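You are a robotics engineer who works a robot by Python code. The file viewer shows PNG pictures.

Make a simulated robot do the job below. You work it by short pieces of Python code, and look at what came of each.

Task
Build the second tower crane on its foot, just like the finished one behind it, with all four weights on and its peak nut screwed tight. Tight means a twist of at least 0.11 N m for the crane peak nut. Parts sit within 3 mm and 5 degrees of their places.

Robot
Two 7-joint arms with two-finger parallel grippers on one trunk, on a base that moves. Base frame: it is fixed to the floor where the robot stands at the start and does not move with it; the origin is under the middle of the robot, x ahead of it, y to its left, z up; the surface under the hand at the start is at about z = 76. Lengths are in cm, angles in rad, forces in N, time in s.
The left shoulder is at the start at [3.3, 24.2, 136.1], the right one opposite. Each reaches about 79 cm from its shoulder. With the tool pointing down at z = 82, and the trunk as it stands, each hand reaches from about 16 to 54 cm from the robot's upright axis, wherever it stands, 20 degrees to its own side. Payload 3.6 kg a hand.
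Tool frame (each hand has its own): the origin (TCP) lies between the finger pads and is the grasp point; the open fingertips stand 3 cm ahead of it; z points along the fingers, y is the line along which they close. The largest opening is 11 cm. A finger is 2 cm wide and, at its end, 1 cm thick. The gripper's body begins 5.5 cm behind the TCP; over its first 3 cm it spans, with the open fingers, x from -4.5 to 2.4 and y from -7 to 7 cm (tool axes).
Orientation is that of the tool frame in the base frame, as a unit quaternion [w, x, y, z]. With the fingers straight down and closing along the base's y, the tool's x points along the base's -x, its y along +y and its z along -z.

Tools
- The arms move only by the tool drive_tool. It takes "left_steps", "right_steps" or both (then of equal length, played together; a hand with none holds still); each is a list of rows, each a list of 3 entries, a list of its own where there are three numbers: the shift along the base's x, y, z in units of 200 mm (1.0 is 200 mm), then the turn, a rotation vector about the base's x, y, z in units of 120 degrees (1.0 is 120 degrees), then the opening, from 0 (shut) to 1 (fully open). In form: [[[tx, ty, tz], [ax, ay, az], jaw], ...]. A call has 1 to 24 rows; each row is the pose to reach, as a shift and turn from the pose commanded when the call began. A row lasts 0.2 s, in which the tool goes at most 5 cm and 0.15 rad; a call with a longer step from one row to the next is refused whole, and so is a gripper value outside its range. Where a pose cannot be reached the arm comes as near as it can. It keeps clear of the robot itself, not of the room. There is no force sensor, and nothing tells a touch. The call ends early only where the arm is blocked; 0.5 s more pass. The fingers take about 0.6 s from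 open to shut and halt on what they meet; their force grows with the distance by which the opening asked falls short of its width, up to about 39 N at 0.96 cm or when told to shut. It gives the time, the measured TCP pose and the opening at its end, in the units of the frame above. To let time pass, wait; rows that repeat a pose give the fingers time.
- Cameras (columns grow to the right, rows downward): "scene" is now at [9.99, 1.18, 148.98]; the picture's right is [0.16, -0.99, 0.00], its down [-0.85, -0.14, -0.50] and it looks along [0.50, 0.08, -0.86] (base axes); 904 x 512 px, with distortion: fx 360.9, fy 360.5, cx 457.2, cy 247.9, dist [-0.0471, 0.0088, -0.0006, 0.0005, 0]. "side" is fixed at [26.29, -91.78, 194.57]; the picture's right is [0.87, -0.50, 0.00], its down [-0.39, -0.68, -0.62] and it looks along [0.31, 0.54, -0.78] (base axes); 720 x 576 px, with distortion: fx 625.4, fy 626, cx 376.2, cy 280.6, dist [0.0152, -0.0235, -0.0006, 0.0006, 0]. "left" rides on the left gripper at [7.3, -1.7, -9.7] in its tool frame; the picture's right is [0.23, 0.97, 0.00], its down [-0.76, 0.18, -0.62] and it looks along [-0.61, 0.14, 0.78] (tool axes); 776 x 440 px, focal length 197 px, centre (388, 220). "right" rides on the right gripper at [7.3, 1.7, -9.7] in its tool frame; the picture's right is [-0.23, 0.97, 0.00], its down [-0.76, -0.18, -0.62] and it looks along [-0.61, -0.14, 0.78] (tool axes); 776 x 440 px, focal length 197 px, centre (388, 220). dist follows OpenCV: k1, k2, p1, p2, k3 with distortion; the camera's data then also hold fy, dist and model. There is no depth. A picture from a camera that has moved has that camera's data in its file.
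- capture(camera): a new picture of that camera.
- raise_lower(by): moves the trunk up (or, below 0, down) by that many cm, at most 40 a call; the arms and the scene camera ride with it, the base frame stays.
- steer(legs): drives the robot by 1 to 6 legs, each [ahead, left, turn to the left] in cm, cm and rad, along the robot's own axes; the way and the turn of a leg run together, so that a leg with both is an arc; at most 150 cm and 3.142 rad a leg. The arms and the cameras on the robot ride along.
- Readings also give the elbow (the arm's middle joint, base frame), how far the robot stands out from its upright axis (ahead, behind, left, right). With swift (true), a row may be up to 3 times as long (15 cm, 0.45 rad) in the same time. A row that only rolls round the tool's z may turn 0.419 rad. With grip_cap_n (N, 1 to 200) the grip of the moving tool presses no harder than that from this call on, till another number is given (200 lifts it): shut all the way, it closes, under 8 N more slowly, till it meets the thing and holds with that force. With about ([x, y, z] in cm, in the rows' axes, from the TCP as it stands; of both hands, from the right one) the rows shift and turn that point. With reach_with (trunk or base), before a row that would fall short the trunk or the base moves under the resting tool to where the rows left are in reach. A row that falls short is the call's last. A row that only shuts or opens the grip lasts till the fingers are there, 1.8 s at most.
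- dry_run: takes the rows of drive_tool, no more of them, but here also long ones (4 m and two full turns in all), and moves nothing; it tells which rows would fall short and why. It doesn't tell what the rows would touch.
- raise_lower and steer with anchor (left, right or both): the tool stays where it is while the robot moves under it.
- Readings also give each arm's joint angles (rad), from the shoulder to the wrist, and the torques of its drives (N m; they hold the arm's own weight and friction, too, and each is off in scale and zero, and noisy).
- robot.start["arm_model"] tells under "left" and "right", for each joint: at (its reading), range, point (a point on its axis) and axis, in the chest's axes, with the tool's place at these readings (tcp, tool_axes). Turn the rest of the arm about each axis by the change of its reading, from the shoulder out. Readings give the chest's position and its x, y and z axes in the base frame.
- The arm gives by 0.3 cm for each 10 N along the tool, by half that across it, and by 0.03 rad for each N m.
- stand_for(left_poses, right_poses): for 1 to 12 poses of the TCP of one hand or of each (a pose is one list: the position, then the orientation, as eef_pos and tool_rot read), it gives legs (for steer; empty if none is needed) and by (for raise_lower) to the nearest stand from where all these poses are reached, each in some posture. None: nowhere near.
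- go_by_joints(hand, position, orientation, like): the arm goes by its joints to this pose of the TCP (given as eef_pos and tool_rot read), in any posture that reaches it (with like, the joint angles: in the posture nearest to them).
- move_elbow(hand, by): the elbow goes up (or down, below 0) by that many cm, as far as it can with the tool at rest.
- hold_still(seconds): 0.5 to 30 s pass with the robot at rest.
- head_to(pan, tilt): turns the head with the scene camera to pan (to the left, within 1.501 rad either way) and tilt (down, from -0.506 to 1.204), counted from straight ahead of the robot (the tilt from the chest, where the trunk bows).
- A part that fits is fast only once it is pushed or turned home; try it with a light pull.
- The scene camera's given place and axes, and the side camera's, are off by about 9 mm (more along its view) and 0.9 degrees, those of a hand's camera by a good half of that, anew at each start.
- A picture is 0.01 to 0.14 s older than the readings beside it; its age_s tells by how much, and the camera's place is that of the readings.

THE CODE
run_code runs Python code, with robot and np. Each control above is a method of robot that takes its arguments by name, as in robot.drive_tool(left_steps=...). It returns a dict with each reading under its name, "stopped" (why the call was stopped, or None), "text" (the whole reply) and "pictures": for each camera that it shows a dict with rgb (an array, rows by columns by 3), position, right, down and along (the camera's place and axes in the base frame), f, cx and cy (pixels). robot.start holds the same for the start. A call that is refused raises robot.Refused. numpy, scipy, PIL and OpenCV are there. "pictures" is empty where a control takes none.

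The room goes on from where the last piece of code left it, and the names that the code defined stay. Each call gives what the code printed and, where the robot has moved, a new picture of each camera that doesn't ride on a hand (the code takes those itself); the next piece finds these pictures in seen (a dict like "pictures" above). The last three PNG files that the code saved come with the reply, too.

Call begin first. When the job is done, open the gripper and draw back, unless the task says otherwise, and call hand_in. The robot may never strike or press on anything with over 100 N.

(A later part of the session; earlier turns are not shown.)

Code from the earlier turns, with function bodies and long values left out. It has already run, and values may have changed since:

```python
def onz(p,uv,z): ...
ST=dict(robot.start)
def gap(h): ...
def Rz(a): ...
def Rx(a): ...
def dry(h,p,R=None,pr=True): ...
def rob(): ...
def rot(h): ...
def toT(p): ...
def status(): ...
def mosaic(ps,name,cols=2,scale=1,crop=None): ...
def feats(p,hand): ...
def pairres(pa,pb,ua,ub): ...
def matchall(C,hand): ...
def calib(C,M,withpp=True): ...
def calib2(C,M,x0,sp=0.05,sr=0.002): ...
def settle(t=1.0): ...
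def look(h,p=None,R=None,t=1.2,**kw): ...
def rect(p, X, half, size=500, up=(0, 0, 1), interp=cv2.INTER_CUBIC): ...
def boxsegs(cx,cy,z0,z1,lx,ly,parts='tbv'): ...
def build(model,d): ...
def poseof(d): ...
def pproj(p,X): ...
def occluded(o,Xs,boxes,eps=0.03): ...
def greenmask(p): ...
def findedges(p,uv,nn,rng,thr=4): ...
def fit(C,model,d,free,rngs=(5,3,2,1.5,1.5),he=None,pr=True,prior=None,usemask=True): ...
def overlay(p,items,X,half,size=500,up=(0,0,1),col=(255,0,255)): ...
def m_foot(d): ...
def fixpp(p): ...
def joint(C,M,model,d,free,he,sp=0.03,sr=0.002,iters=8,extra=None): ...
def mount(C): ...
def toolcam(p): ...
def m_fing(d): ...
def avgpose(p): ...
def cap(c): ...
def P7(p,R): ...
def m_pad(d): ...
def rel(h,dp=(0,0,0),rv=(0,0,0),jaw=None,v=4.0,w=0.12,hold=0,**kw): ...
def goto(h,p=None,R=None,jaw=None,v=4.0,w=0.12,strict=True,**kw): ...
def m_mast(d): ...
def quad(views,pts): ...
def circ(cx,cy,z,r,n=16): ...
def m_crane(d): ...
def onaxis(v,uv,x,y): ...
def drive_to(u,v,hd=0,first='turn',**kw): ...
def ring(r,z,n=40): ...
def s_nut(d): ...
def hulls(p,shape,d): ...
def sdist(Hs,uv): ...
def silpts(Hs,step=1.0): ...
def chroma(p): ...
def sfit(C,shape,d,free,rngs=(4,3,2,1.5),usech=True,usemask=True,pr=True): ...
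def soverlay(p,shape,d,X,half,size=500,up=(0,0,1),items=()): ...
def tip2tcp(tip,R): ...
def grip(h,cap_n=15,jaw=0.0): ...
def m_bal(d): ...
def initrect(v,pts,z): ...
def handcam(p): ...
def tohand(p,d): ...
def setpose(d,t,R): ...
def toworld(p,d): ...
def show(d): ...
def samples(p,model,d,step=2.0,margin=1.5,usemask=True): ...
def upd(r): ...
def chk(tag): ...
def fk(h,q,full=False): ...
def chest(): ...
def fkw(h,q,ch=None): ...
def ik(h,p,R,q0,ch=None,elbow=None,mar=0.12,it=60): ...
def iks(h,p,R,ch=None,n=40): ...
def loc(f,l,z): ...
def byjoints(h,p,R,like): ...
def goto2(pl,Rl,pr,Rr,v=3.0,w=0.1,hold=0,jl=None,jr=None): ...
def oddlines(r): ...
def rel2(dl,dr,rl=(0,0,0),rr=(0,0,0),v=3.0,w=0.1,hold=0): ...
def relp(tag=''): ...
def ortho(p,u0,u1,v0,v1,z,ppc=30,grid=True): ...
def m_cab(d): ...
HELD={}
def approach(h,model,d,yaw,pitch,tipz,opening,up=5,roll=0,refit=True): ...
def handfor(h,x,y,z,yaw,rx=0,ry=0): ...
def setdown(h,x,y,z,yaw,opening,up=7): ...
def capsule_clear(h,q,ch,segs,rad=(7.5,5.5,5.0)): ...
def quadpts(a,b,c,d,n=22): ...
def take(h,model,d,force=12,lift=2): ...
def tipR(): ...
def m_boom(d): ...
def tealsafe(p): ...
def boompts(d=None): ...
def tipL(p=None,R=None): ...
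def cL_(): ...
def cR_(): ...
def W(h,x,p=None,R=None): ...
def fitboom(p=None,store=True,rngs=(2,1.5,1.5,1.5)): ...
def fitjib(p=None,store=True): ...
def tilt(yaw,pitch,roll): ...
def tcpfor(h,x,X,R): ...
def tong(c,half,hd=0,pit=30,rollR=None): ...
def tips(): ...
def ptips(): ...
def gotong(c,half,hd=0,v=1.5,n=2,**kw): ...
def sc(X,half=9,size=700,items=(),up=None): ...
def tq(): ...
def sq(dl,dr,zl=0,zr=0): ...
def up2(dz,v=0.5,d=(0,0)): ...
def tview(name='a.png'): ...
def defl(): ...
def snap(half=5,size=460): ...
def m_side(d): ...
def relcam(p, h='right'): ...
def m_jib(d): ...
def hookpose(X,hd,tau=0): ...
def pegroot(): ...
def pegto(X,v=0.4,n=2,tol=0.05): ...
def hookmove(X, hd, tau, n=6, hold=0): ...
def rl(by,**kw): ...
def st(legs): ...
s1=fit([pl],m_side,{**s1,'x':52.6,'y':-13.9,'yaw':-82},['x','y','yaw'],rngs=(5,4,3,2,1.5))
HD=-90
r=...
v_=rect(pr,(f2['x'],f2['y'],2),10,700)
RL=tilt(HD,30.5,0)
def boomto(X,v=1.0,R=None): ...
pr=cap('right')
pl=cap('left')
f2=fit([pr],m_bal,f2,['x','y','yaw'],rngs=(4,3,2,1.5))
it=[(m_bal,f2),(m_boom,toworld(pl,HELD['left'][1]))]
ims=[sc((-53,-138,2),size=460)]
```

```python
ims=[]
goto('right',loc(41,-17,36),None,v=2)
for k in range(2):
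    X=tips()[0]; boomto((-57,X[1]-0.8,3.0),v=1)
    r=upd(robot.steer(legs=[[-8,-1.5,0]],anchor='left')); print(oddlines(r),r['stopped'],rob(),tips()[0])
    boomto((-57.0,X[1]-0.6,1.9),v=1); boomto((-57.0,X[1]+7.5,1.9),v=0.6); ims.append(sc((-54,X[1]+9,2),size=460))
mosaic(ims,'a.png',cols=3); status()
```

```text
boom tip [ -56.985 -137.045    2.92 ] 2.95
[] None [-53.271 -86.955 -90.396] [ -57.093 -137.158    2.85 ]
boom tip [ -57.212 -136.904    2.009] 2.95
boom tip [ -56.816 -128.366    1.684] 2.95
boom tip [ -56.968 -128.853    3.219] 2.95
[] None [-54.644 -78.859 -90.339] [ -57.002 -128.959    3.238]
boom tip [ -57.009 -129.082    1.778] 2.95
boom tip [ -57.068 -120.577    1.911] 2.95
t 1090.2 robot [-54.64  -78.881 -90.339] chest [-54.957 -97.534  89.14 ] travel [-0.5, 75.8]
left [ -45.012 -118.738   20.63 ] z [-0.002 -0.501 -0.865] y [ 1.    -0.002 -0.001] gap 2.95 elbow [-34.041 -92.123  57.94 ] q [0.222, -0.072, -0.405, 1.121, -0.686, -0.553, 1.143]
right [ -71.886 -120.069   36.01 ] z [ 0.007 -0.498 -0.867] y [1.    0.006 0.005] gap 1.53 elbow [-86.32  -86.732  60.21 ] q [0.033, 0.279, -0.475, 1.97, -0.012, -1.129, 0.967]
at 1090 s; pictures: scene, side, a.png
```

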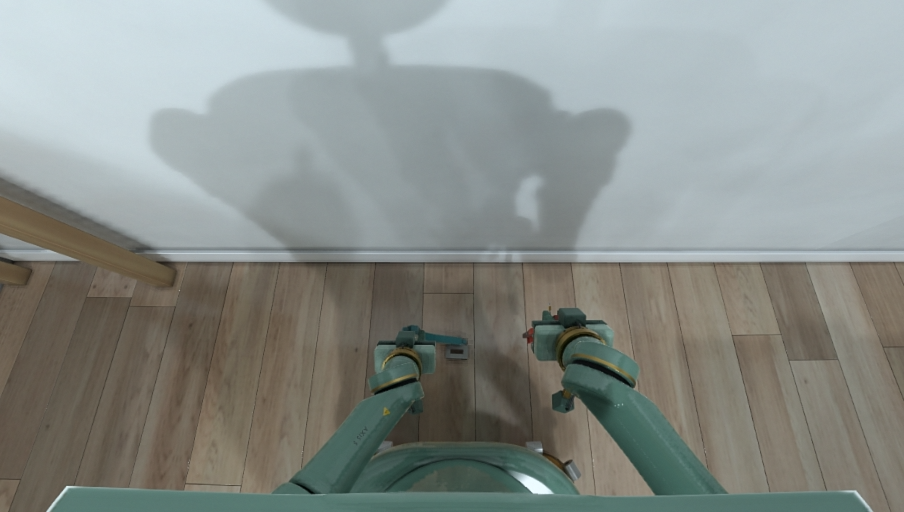

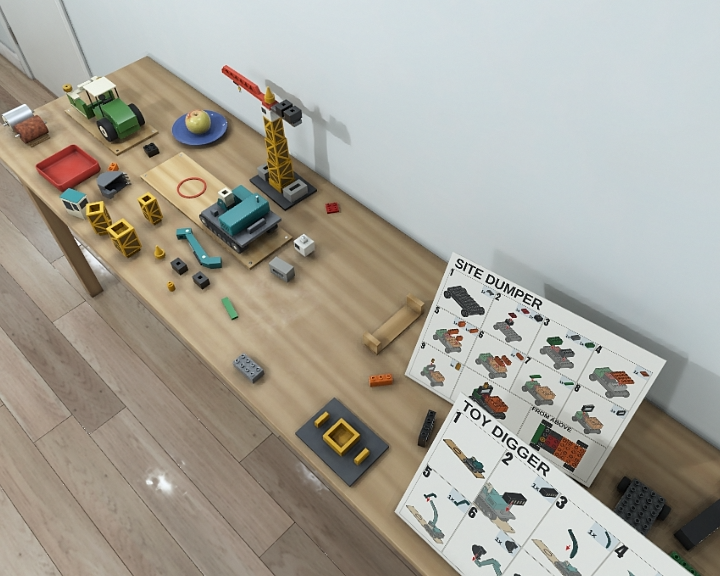

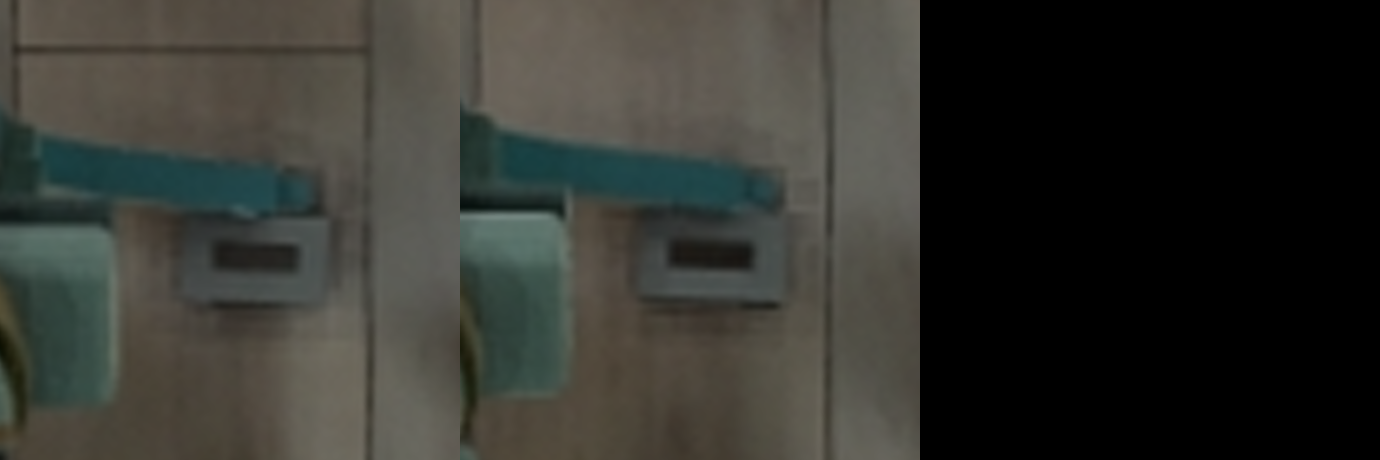

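```python
X=tips()[0]; boomto((-56,X[1]-0.8,3.0),v=1); boomto((-48.5,X[1]-0.5,6.0),v=1.5)
drive_to(-54.8,-72,-90)
goto2(loc(39.5,15,24),RL,loc(39,-11,31),tilt(HD,30,0),v=2); settle(1.2)
pl=cap('left'); pr=cap('right')
fitboom(pl,rngs=(4,3,2,1.5))
f2=fit([pl,pr],m_bal,{**f2,'x':-54.8,'y':-118,'yaw':0},['x','y','yaw'],rngs=(6,4,3,2,1.5)); f2=fit([pl,pr],m_bal,f2,['x','y','z','yaw'],rngs=(2,1.5))
ims=[overlay(p,[(m_bal,f2),(m_boom,toworld(pl,HELD['left'][1]))],(f2['x'],f2['y'],2),9,size=600) for p in(pl,pr)]
goto('right',loc(47,-6,33),None,v=2); settle(1.2); pl=cap('left'); pr=cap('right')
hj2=fit([handcam(pr),relcam(pl)],m_jib,HELD['right'][1],['x','y','z','ry','yaw'],rngs=(4,3,2,1.5)); HELD['right']=(m_jib,hj2)
ims.append(overlay(pl,[(m_jib,toworld(pr,hj2))],pegroot()+[0,0,3],8,size=600))
mosaic(ims,'a.png',cols=3); status()
```

```text
boom tip [ -55.937 -121.67     2.973] 2.95
boom tip [ -48.42  -121.331    5.937] 2.95
robot at [-54.976 -72.421 -90.224]
{'x': -3.794, 'y': -2.903, 'yaw': -154.699, 'ry': -59.057} n 248 med [0.27]
{'x': -54.475, 'y': -118.108, 'yaw': -3.234} n 251 med [0.19 0.18]
{'x': -54.448, 'y': -118.072, 'z': 2.835, 'yaw': -3.178} n 247 med [0.19 0.15]
{'x': -8.247, 'y': 0.057, 'z': -15.038, 'ry': -61.326, 'yaw': -0.248} n 850 med [0.27 0.12]
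t 1100.3 robot [-54.975 -72.453 -90.224] chest [-55.113 -90.825  89.14 ] travel [-0.5, 75.8]
left [ -40.065 -112.063   24.   ] z [-0.004 -0.509 -0.861] y [ 1.    -0.004 -0.002] gap 2.95 elbow [-29.236 -82.424  58.73 ] q [0.124, 0.094, -0.426, 1.403, -0.4, -0.651, 0.995]
right [ -61.186 -119.377   32.93 ] z [ 0.005 -0.5   -0.866] y [1.    0.004 0.003] gap 1.53 elbow [-76.151 -86.579  57.52 ] q [0.267, -0.045, -0.55, 1.592, -0.199, -1.119, 0.983]
at 1100 s; pictures: scene, side, a.png
```

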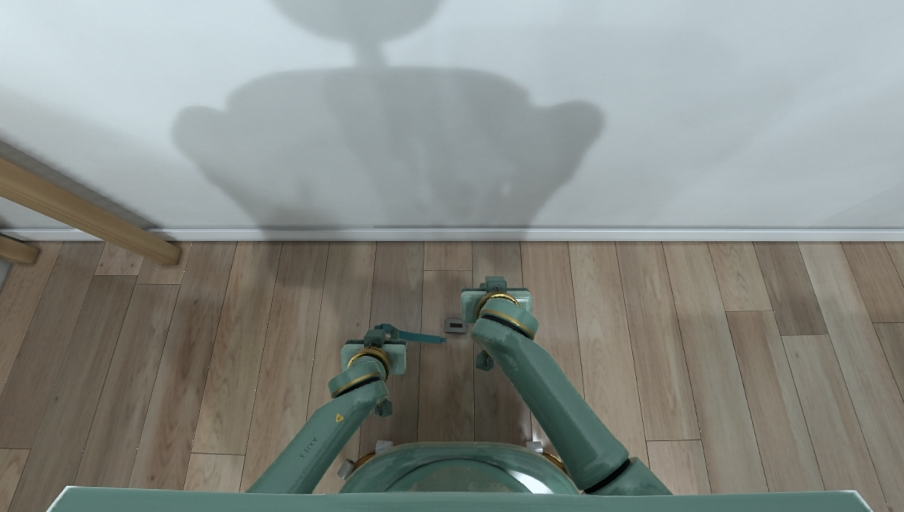

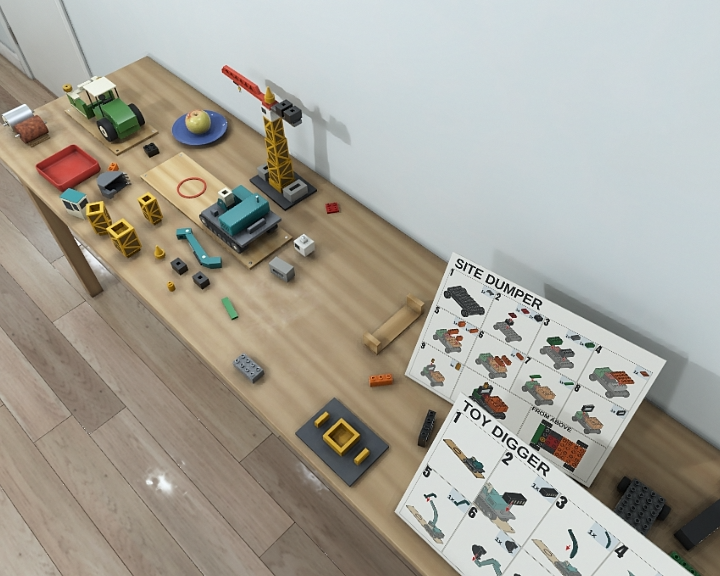

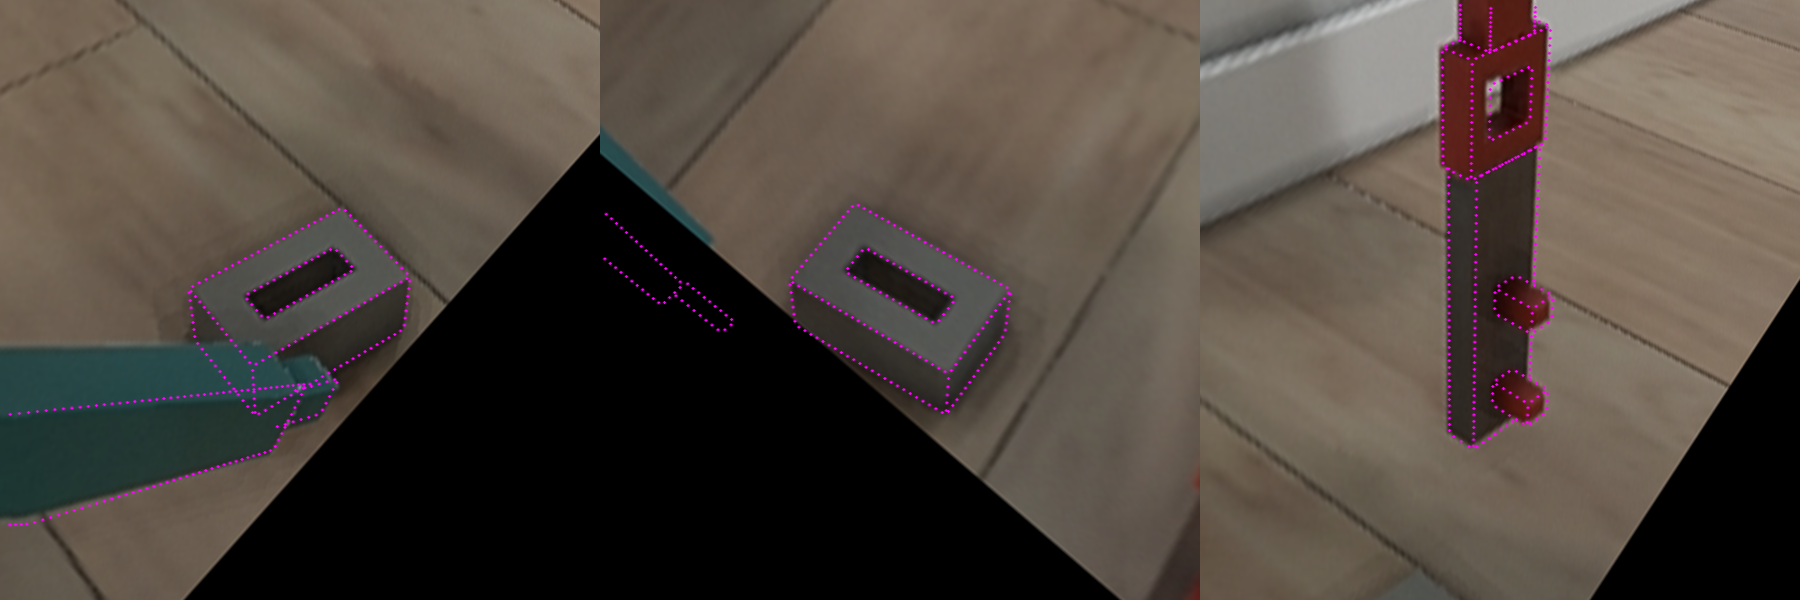

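```python
ZF=0.23; hdt=-90+f2['yaw']; fw=Rz(hdt)@[1,0,0]
c=np.array([f2['x'],f2['y'],ZF+1.42])-0.4*fw
gotong(c+[0,0,4],3.7,hdt,v=2,n=0,pit=29); gotong(c+[0,0,1.5],3.6,hdt,pit=29,n=1); gotong(c+[0,0,0.05],3.5,hdt,v=0.6,pit=29)
pl=tview(); status()
```

```text
tips [ -50.682 -117.836    5.589] [ -58.287 -117.615    5.605] diff(robot axes) [ 0.191  7.606 -0.016] gaps 2.95 1.53
tips [ -50.743 -117.815    3.169] [ -58.108 -117.38     3.218] diff(robot axes) [ 0.407  7.367 -0.049] gaps 2.95 1.53
tips [ -50.878 -117.918    1.753] [ -58.132 -117.289    1.758] diff(robot axes) [ 0.601  7.257 -0.004] gaps 2.95 1.53
t 1108.7 robot [-54.975 -72.453 -90.224] chest [-55.117 -90.803  89.18 ] travel [-0.5, 75.8]
left [ -38.65  -116.364   20.37 ] z [-0.031 -0.512 -0.858] y [ 0.999 -0.05  -0.006] gap 2.95 elbow [-29.13  -88.542  57.38 ] q [0.311, 0.098, -0.435, 1.129, -0.38, -0.494, 0.941]
right [ -63.139 -116.427   28.83 ] z [ 0.093 -0.489 -0.867] y [ 0.989 -0.057  0.138] gap 1.53 elbow [-78.924 -85.114  57.68 ] q [0.223, 0.04, -0.532, 1.517, -0.164, -0.88, 1.03]
at 1109 s; pictures: scene, side, a.png
```

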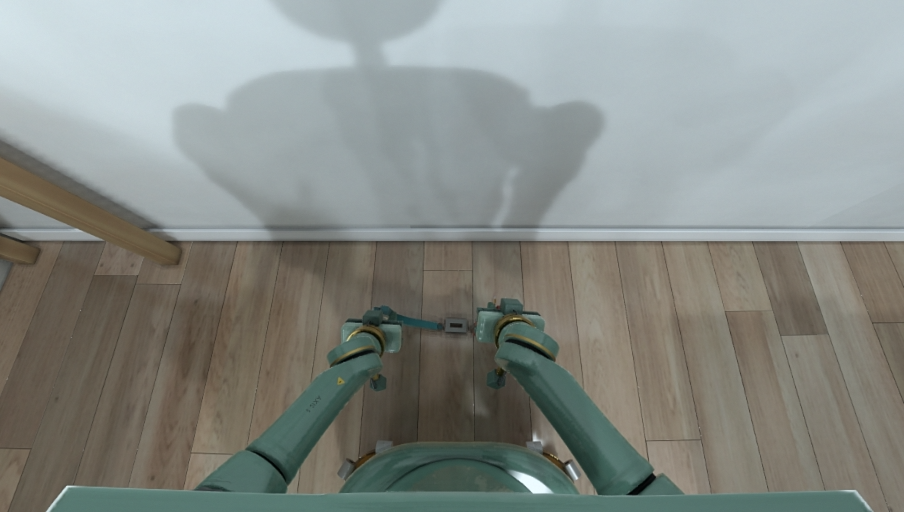

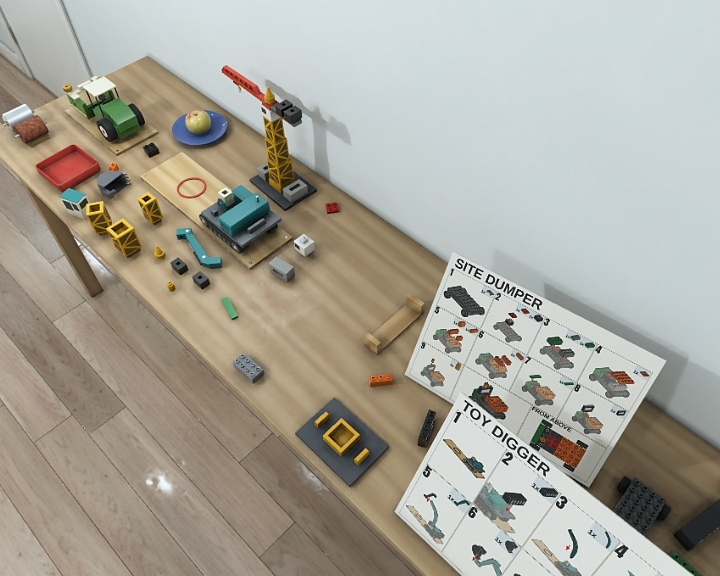

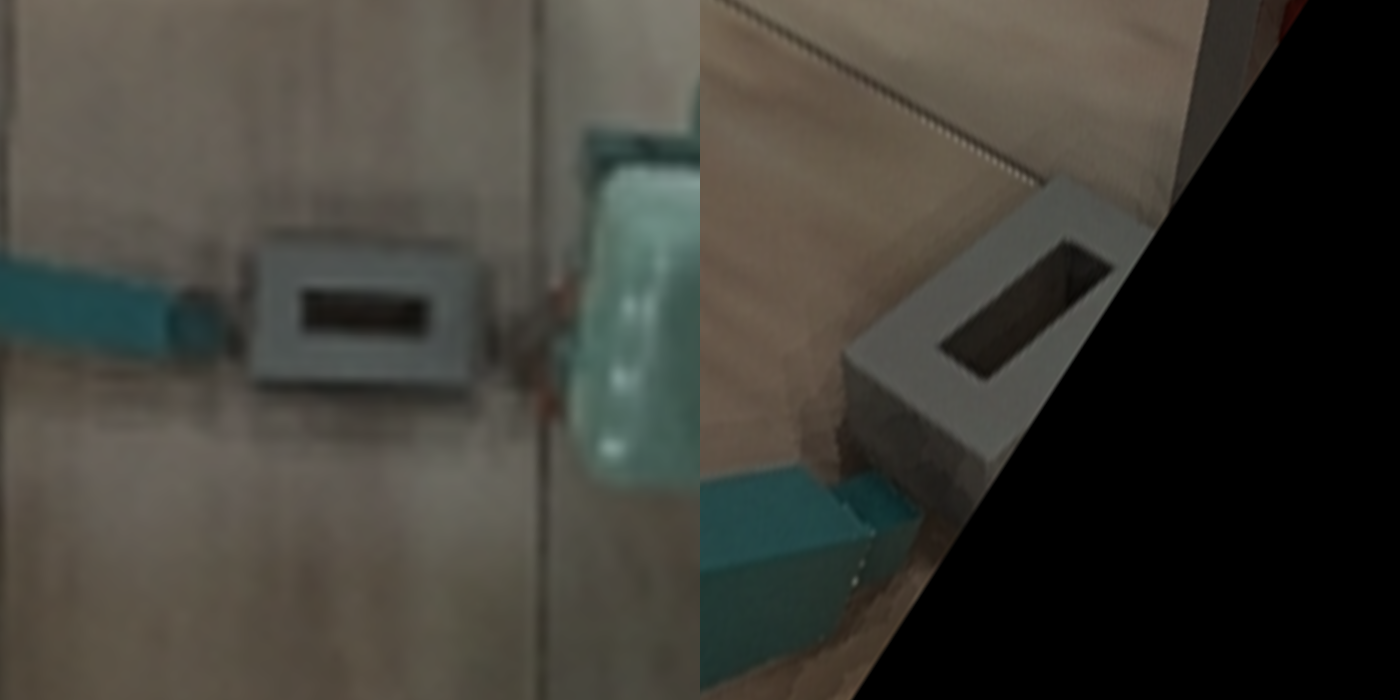

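```python
R_l0,R_r0=rot('left'),rot('right'); HD0=rob()[2]
def sq(dl,dr,zl=0,zr=0):
    lat=Rz(hdt)@[0,1,0]
    rel2(-lat*dl+[0,0,zl],lat*dr+[0,0,zr],v=0.25); settle(0.7); ptips(); defl()
sq(0.83,0.83,-0.12,-0.15); sq(0.4,0.75,0.15,0); ims=[snap(6,460)]
up2(0.9,v=0.3); ims.append(snap(6,460)); up2(0.9,v=0.3); ims.append(snap(6,460)); defl()
a,b=tips(); ims.append(sc((a+b)/2,size=460)); mosaic(ims,'a.png',cols=4)
```

```text
tips [ -51.659 -117.855    1.68 ] [ -57.101 -117.648    1.553] diff(robot axes) [0.185 5.442 0.127] gaps 2.95 1.53
   defl [ 0.004 -0.002  0.001] [ 0.    -0.005  0.001]
tips [ -51.831 -117.858    1.495] [ -56.857 -117.493    1.494] diff(robot axes) [0.345 5.028 0.001] gaps 2.95 1.54
   defl [ 0.017 -0.     0.002] [-0.016 -0.003  0.002]
tips [ -51.825 -117.79     2.435] [ -56.876 -117.495    2.36 ] diff(robot axes) [0.276 5.052 0.075] gaps 2.95 1.54
tips [ -51.84  -117.75     3.225] [ -56.721 -117.614    3.273] diff(robot axes) [ 0.117  4.881 -0.048] gaps 2.95 1.54
   defl [ 0.017 -0.     0.002] [-0.012 -0.002  0.003]
at 1116 s; pictures: scene, side, a.png
```

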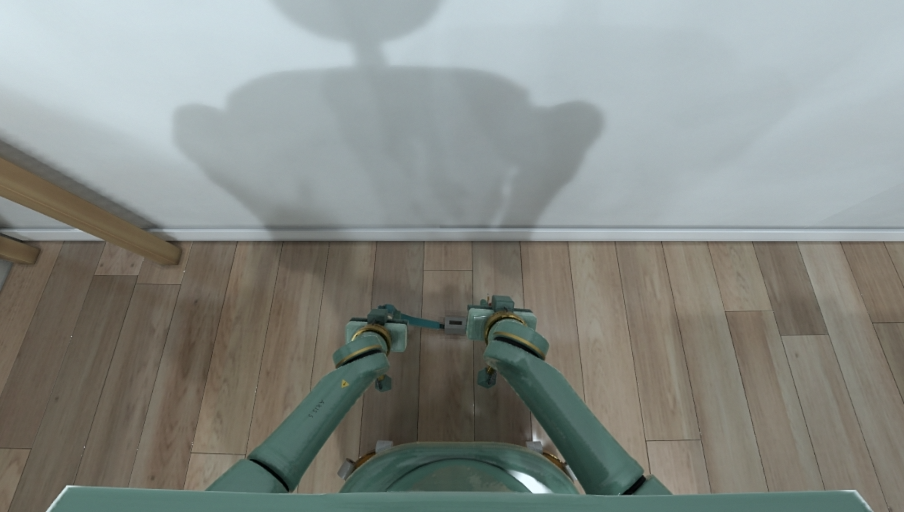

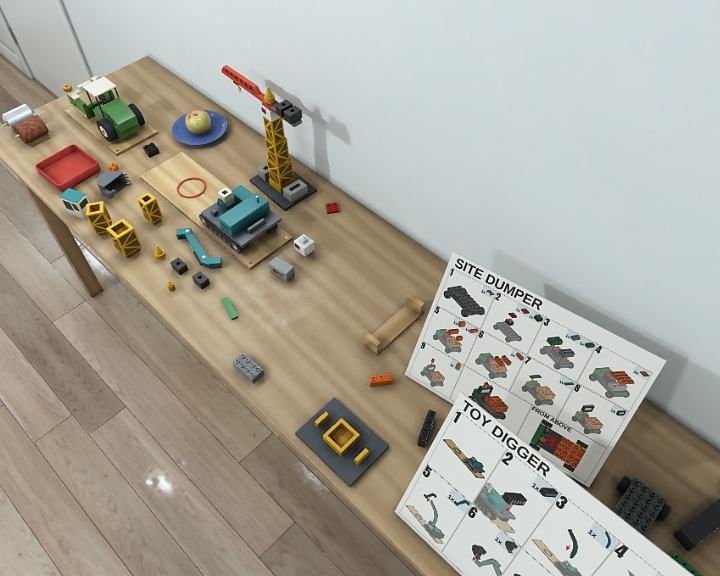

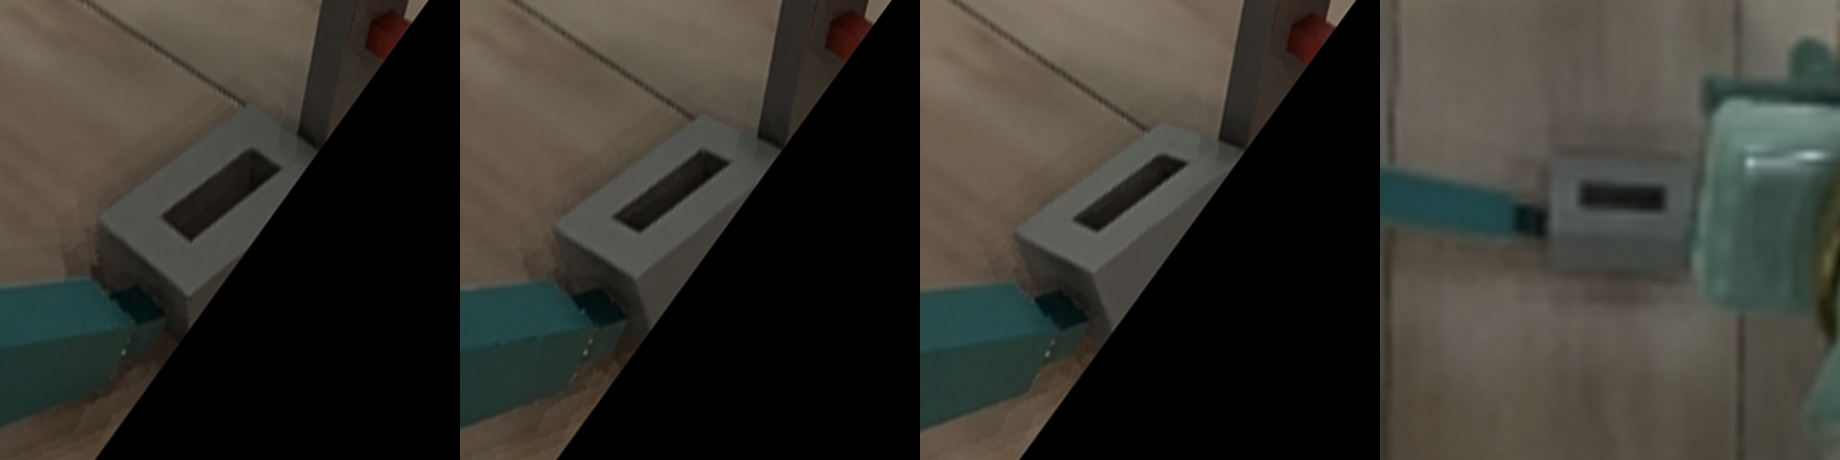

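```python
settle(3); pl=cap('left'); a,b=tips(); cc=(a+b)/2
def m_blk(d): # centred block, x long, z along the slot
    return [(0,0,-d['H']/2,d['H']/2,d['lx'],d['ly'])],boxsegs(0,0,0,d['H']/2,d['sx'],d['sy'],'t')+boxsegs(0,0,0,-d['H']/2,d['sx'],d['sy'],'t')
best=[]
for ang in(25,35,45):
    cen=cc+0.4*(fw*np.cos(np.radians(ang))-np.array([0,0,1])*np.sin(np.radians(ang)))
    g=setpose(f2,cen,Rz(hdt+90)@Rx(ang)); g=fit([pl],m_blk,g,['x','y','z','rx'],rngs=(8,6,4,3,2,1.5)); best.append(g)
mosaic([overlay(pl,[(m_blk,g)],cc,5,size=500) for g in best],'a.png',cols=3); print(cc)
```

```text
{'x': -54.527, 'y': -118.157, 'z': 2.531, 'rx': 26.026} n 145 med [0.13]
{'x': -54.637, 'y': -118.121, 'z': 2.218, 'rx': 49.107} n 102 med [0.29]
{'x': -54.606, 'y': -118.104, 'z': 2.255, 'rx': 48.861} n 106 med [0.25]
[ -54.258 -117.667    3.252]
at 1119 s; pictures: scene, side, a.png
```

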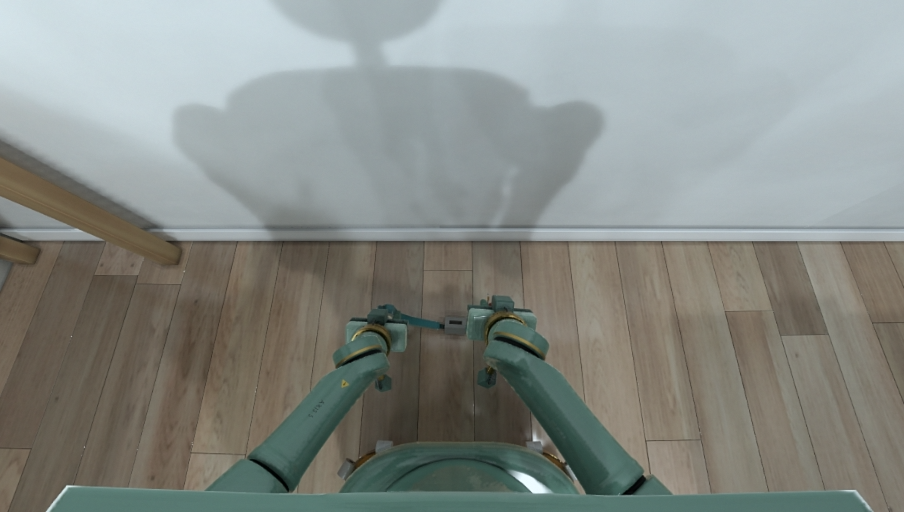

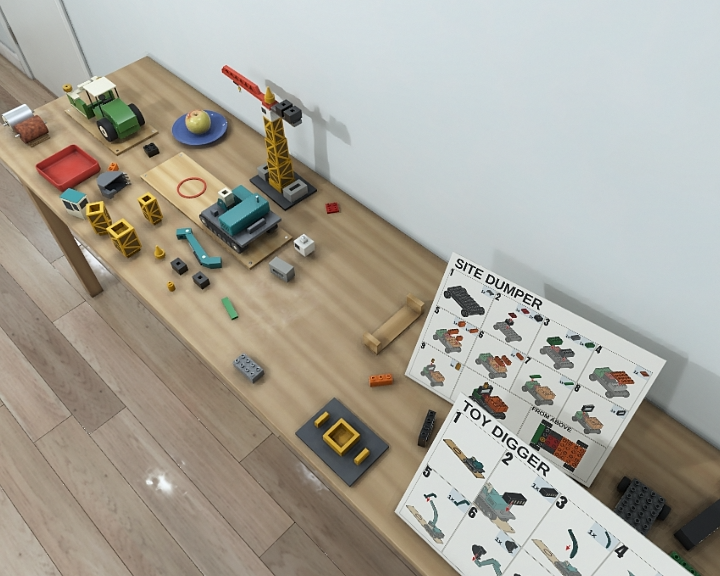

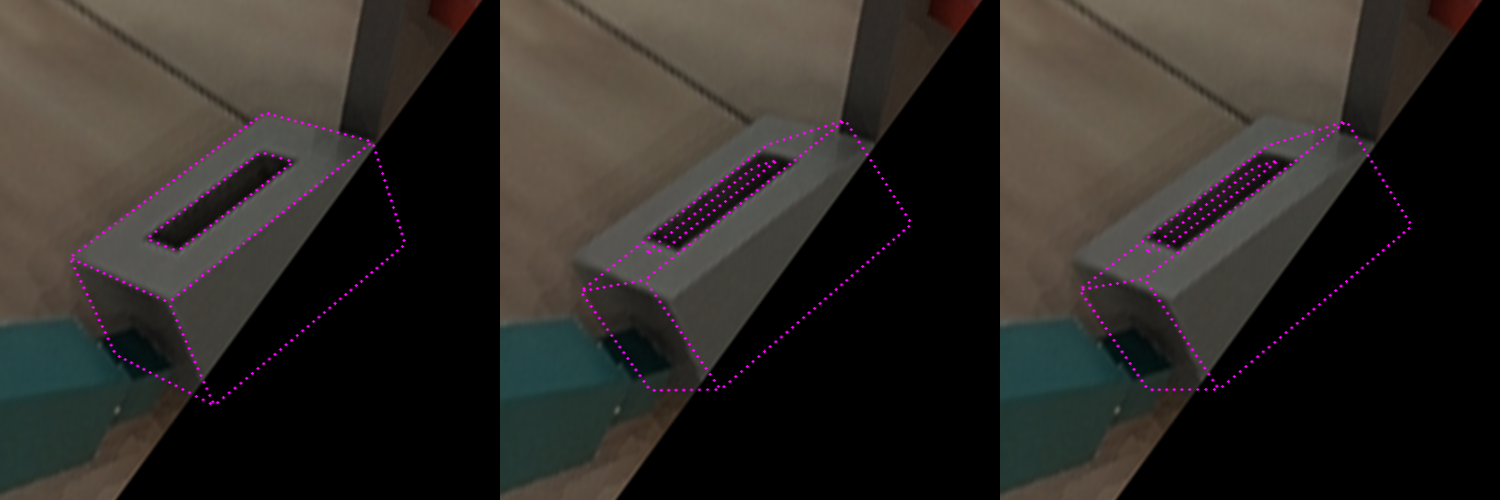

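```python
up2(-0.75,v=0.25); ims=[snap(6,460)]
up2(0.15,v=0.2,d=fw[:2]*1.2); ims.append(snap(6,460))
up2(-0.2,v=0.2,d=fw[:2]*1.3); ims.append(snap(6,460)); defl()
a,b=tips(); ims.append(sc((a+b)/2,size=460)); mosaic(ims,'a.png',cols=4)
```

```text
tips [ -51.801 -118.034    2.515] [ -56.828 -117.623    2.563] diff(robot axes) [ 0.391  5.028 -0.048] gaps 2.95 1.56
tips [ -51.87  -118.927    2.735] [ -56.773 -118.903    2.65 ] diff(robot axes) [0.005 4.904 0.086] gaps 2.95 1.56
tips [ -52.117 -120.456    2.556] [ -56.859 -120.038    2.47 ] diff(robot axes) [0.399 4.743 0.086] gaps 2.95 1.56
   defl [0.015 0.    0.001] [-0.006 -0.003  0.004]
at 1125 s; pictures: scene, side, a.png
```

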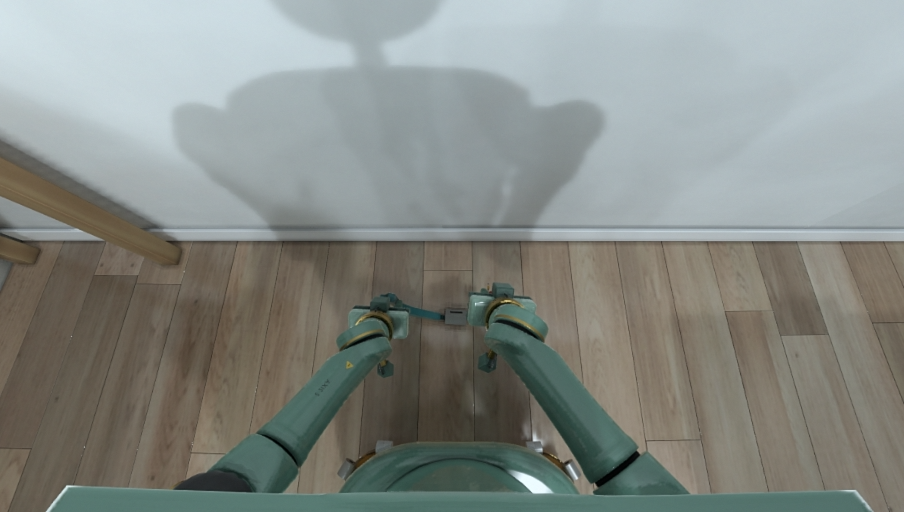

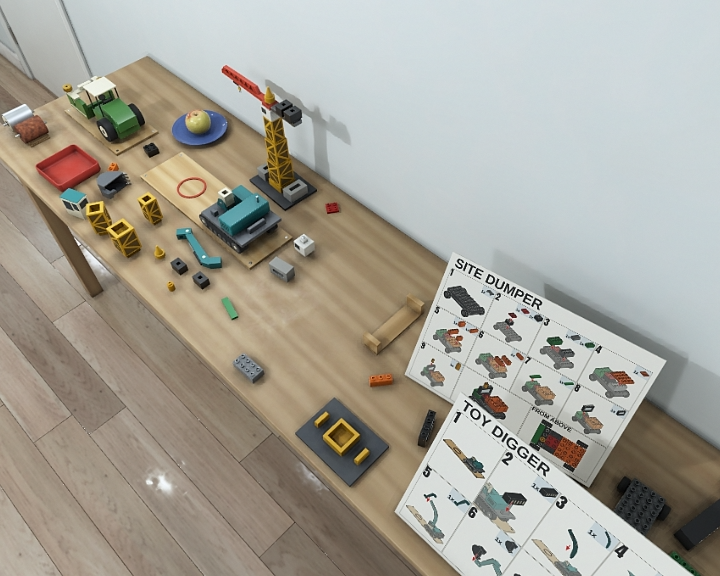

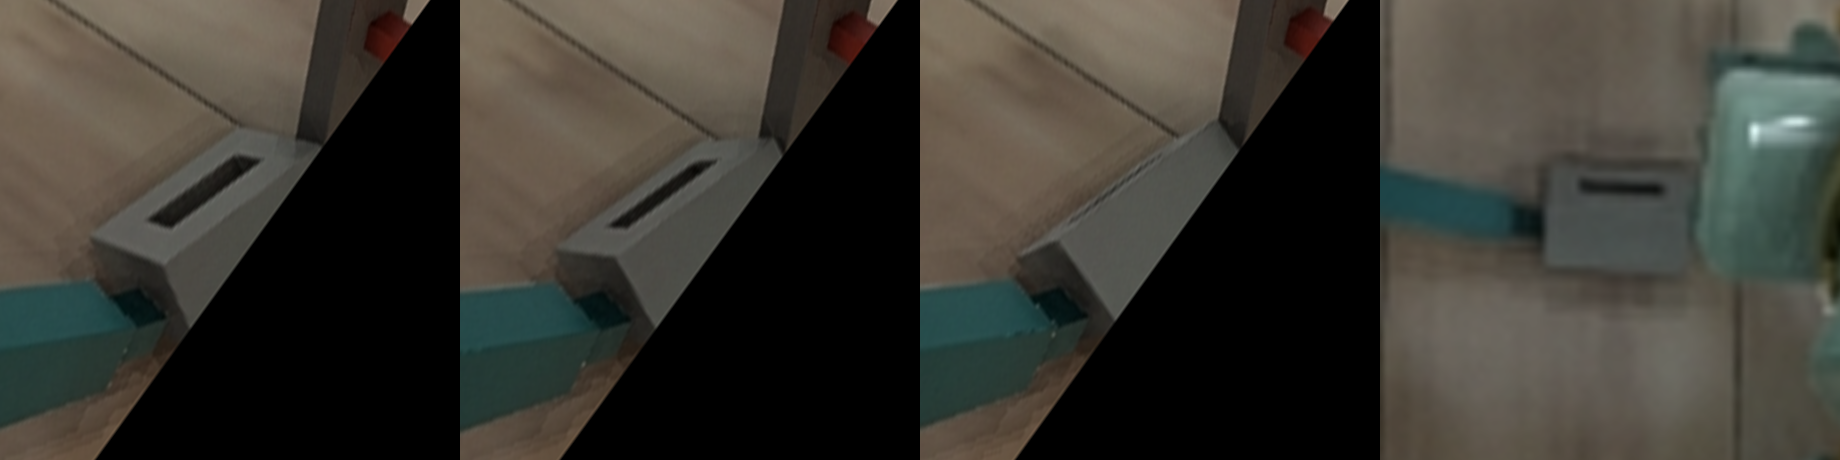

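```python
up2(-0.3,v=0.2,d=fw[:2]*0.9); ims=[snap(6,460)]
up2(-0.25,v=0.2,d=fw[:2]*0.6); ims.append(snap(6,460)); defl()
a,b=tips(); ims.append(sc((a+b)/2,size=460)); mosaic(ims,'a.png',cols=3); print(ST['left_joint angles'])
```

```text
tips [ -52.134 -121.281    2.207] [ -56.977 -121.01     2.135] diff(robot axes) [0.252 4.845 0.071] gaps 2.95 1.56
tips [ -52.134 -121.893    2.076] [ -57.041 -121.465    2.027] diff(robot axes) [0.409 4.909 0.05 ] gaps 2.95 1.56
   defl [0.011 0.001 0.003] [-0.011 -0.002 -0.   ]
[0.415, 0.054, -0.443, 1.049, -0.347, -0.538, 0.923]
at 1129 s; pictures: scene, side, a.png
```

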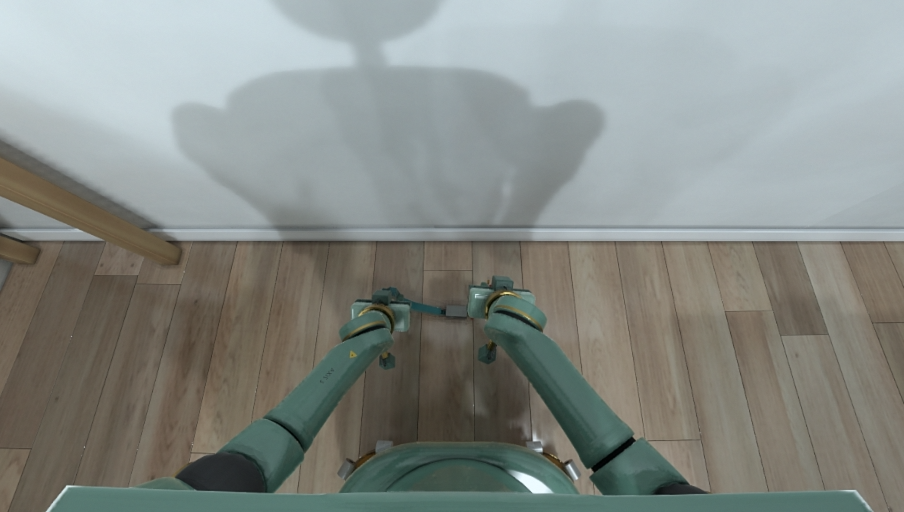

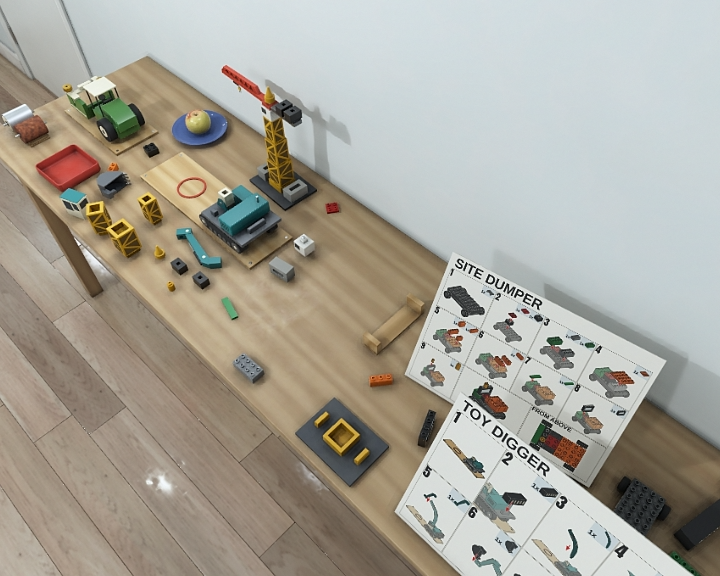

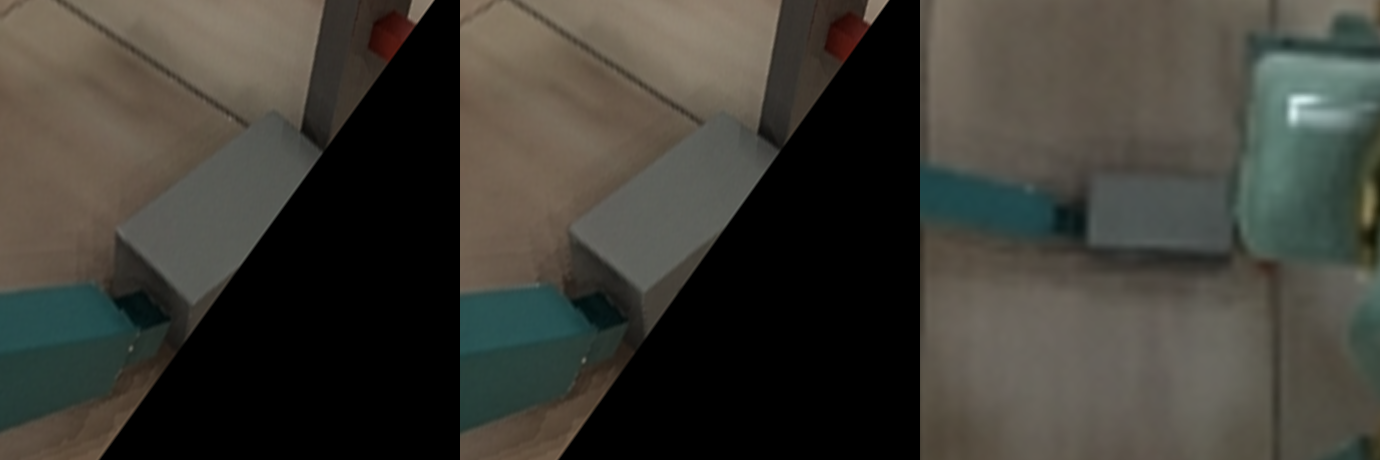

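```python
sq(-1.3,-1.7); up2(4.0,v=1.5)
goto2(loc(40,17,25),RL,loc(41,-11,32),tilt(HD,29,0),v=2); settle(1.2)
pl=cap('left'); pr=cap('right')
sf={**s1,'x':-54.6,'y':-121.9,'z':ZF+1.69,'yaw':-2,'rx':0,'ry':0}
sf=fit([pl,pr],m_side,sf,['x','y','yaw'],rngs=(6,4,3,2,1.5)); sf=fit([pl,pr],m_side,sf,['x','y','z','yaw'],rngs=(2,1.5))
ims=[overlay(p,[(m_side,sf)],(sf['x'],sf['y'],2),6,size=600) for p in(pl,pr)]
drive_to(-51.5,-77,-90)
goto('left',loc(39.5,15,25),RL,v=2)
hd=sf['yaw']-90; fw=Rz(hd)@[1,0,0]; F=np.array([sf['x'],sf['y'],sf['z']])+fw*1.3
goto('right',*hookpose(F+fw*2.4+[0,0,4.5],hd),v=2); settle(1.2); pl=cap('left'); pr=cap('right')
hj2=fit([handcam(pr),relcam(pl)],m_jib,HELD['right'][1],['x','y','z','ry','yaw'],rngs=(4,3,2,1.5)); HELD['right']=(m_jib,hj2)
sf2=fit([pl],m_side,sf,['x','y','yaw'],rngs=(4,3,2,1.5))
ims.append(overlay(pl,[(m_jib,toworld(pr,hj2)),(m_side,sf2)],pegroot()+[0,0,0],8,size=600))
mosaic(ims,'a.png',cols=3); status()
```

```text
tips [ -51.2   -121.946    2.052] [ -58.192 -121.489    2.031] diff(robot axes) [0.43  6.994 0.021] gaps 2.95 1.55
   defl [ 0.001 -0.002  0.   ] [ 0.002 -0.003  0.   ]
tips [ -51.25  -121.941    6.092] [ -58.282 -121.44     6.021] diff(robot axes) [0.473 7.034 0.071] gaps 2.95 1.55
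{'x': -54.3, 'y': -121.601, 'yaw': -1.774} n 242 med [0.3  0.54]
{'x': -54.416, 'y': -121.779, 'z': 1.617, 'yaw': -2.82} n 244 med [0.23 0.31]
robot at [-51.407 -76.858 -90.339]
{'x': -8.211, 'y': 0.023, 'z': -15.189, 'ry': -61.216, 'yaw': -0.195} n 745 med [0.32 0.11]
{'x': -54.449, 'y': -121.856, 'yaw': -2.778} n 125 med [0.19]
t 1141.1 robot [-51.424 -76.843 -90.339] chest [-51.633 -95.141  89.25 ] travel [-0.5, 75.8]
left [ -36.699 -116.344   25.01 ] z [ 0.001 -0.508 -0.862] y [1.    0.001 0.001] gap 2.95 elbow [-25.649 -86.595  58.79 ] q [0.103, 0.094, -0.426, 1.454, -0.377, -0.684, 0.981]
right [ -54.632 -125.574   32.18 ] z [-0.032 -0.476 -0.879] y [ 0.998 -0.057 -0.005] gap 1.55 elbow [-70.305 -94.138  57.68 ] q [0.367, -0.127, -0.583, 1.435, -0.243, -1.166, 1.115]
at 1141 s; pictures: scene, side, a.png
```

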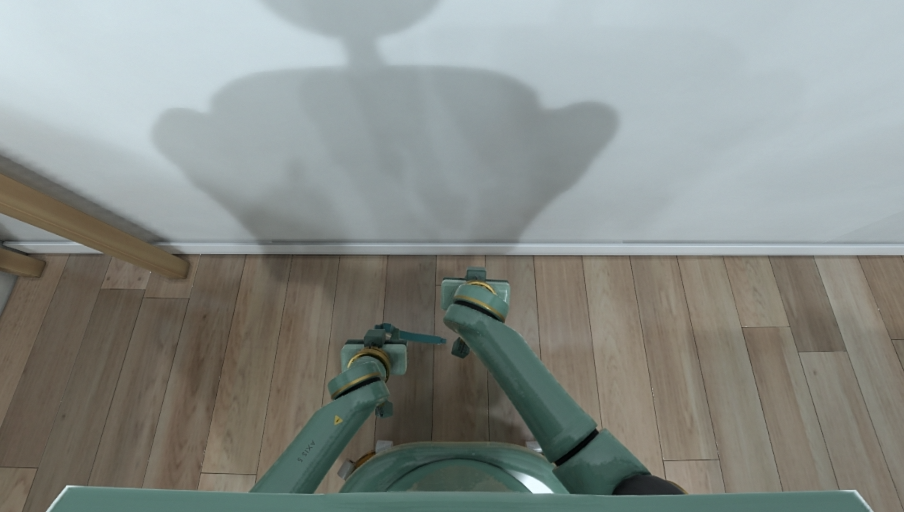

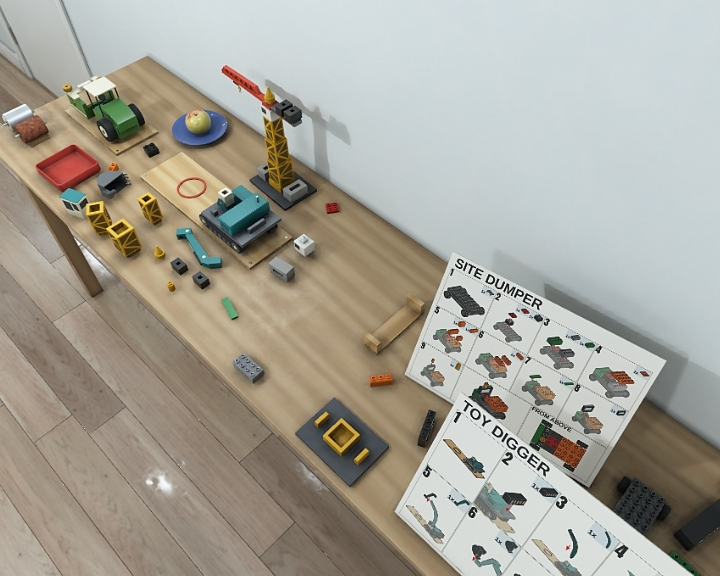

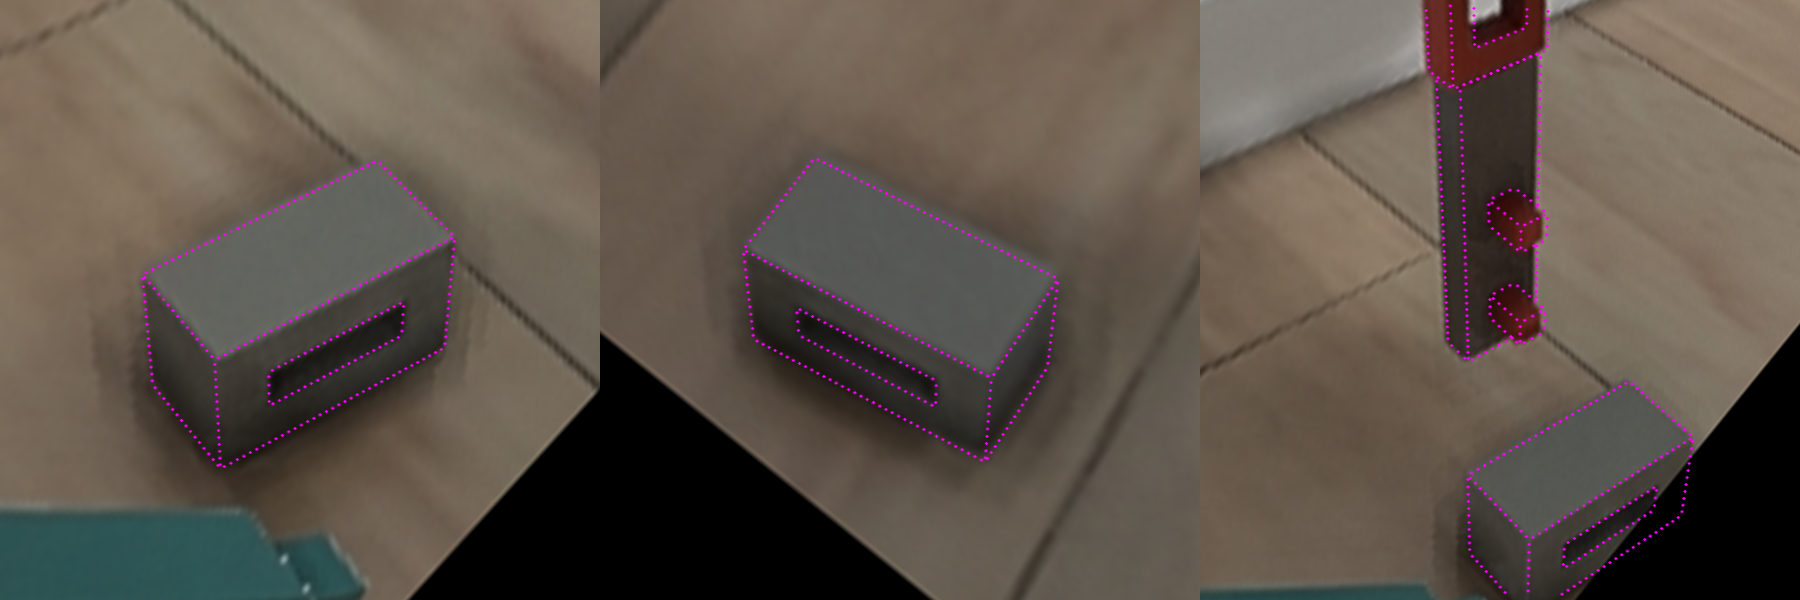

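```python
sf=sf2; hd=sf['yaw']-90; fw=Rz(hd)@[1,0,0]; F=np.array([sf['x'],sf['y'],1.72])+fw*1.3
goto('left',loc(39.5,16,22),RL,v=2)
goto('right',*hookpose(F+fw*2.2+[0,0,0.8],hd),v=1.2); settle(0.7); pegto(F+fw*1.9+[0,0,0.3],n=1); pegto(F+fw*1.8,n=1); settle(0.6)
pl=cap('left'); pr=cap('right'); sa=fit([pl],m_side,sf,['x','y','yaw'],rngs=(4,3,2,1.5)); hj3=fit([handcam(pr),relcam(pl)],m_jib,HELD['right'][1],['x','y','z','ry','yaw'],rngs=(2,1.5))
ims=[overlay(pl,[(m_jib,toworld(pr,hj2)),(m_side,sa)],F+[0,0,1],5,size=700)]
rel('right',-fw*1.3,v=0.2); settle(0.9); print((pegroot()-F)@Rz(hd))
pl=cap('left'); pr=cap('right'); sb=fit([pl],m_side,sa,['x','y','yaw'],rngs=(6,4,3,2,1.5))
ims.append(overlay(pl,[(m_jib,toworld(pr,hj2)),(m_side,sa)],F+[0,0,1],5,size=700)); mosaic(ims,'a.png')
```

```text
peg err [-0.038 -0.045 -0.113]
peg err [-0.134  0.103 -0.033]
{'x': -54.39, 'y': -121.801, 'yaw': -3.139} n 171 med [0.17]
{'x': -8.178, 'y': 0.033, 'z': -15.206, 'ry': -61.125, 'yaw': -0.232} n 720 med [0.34 0.1 ]
[ 0.515 -0.106  0.037]
{'x': -54.382, 'y': -121.807, 'yaw': -3.137} n 175 med [0.19]
at 1149 s; pictures: scene, side, a.png
```

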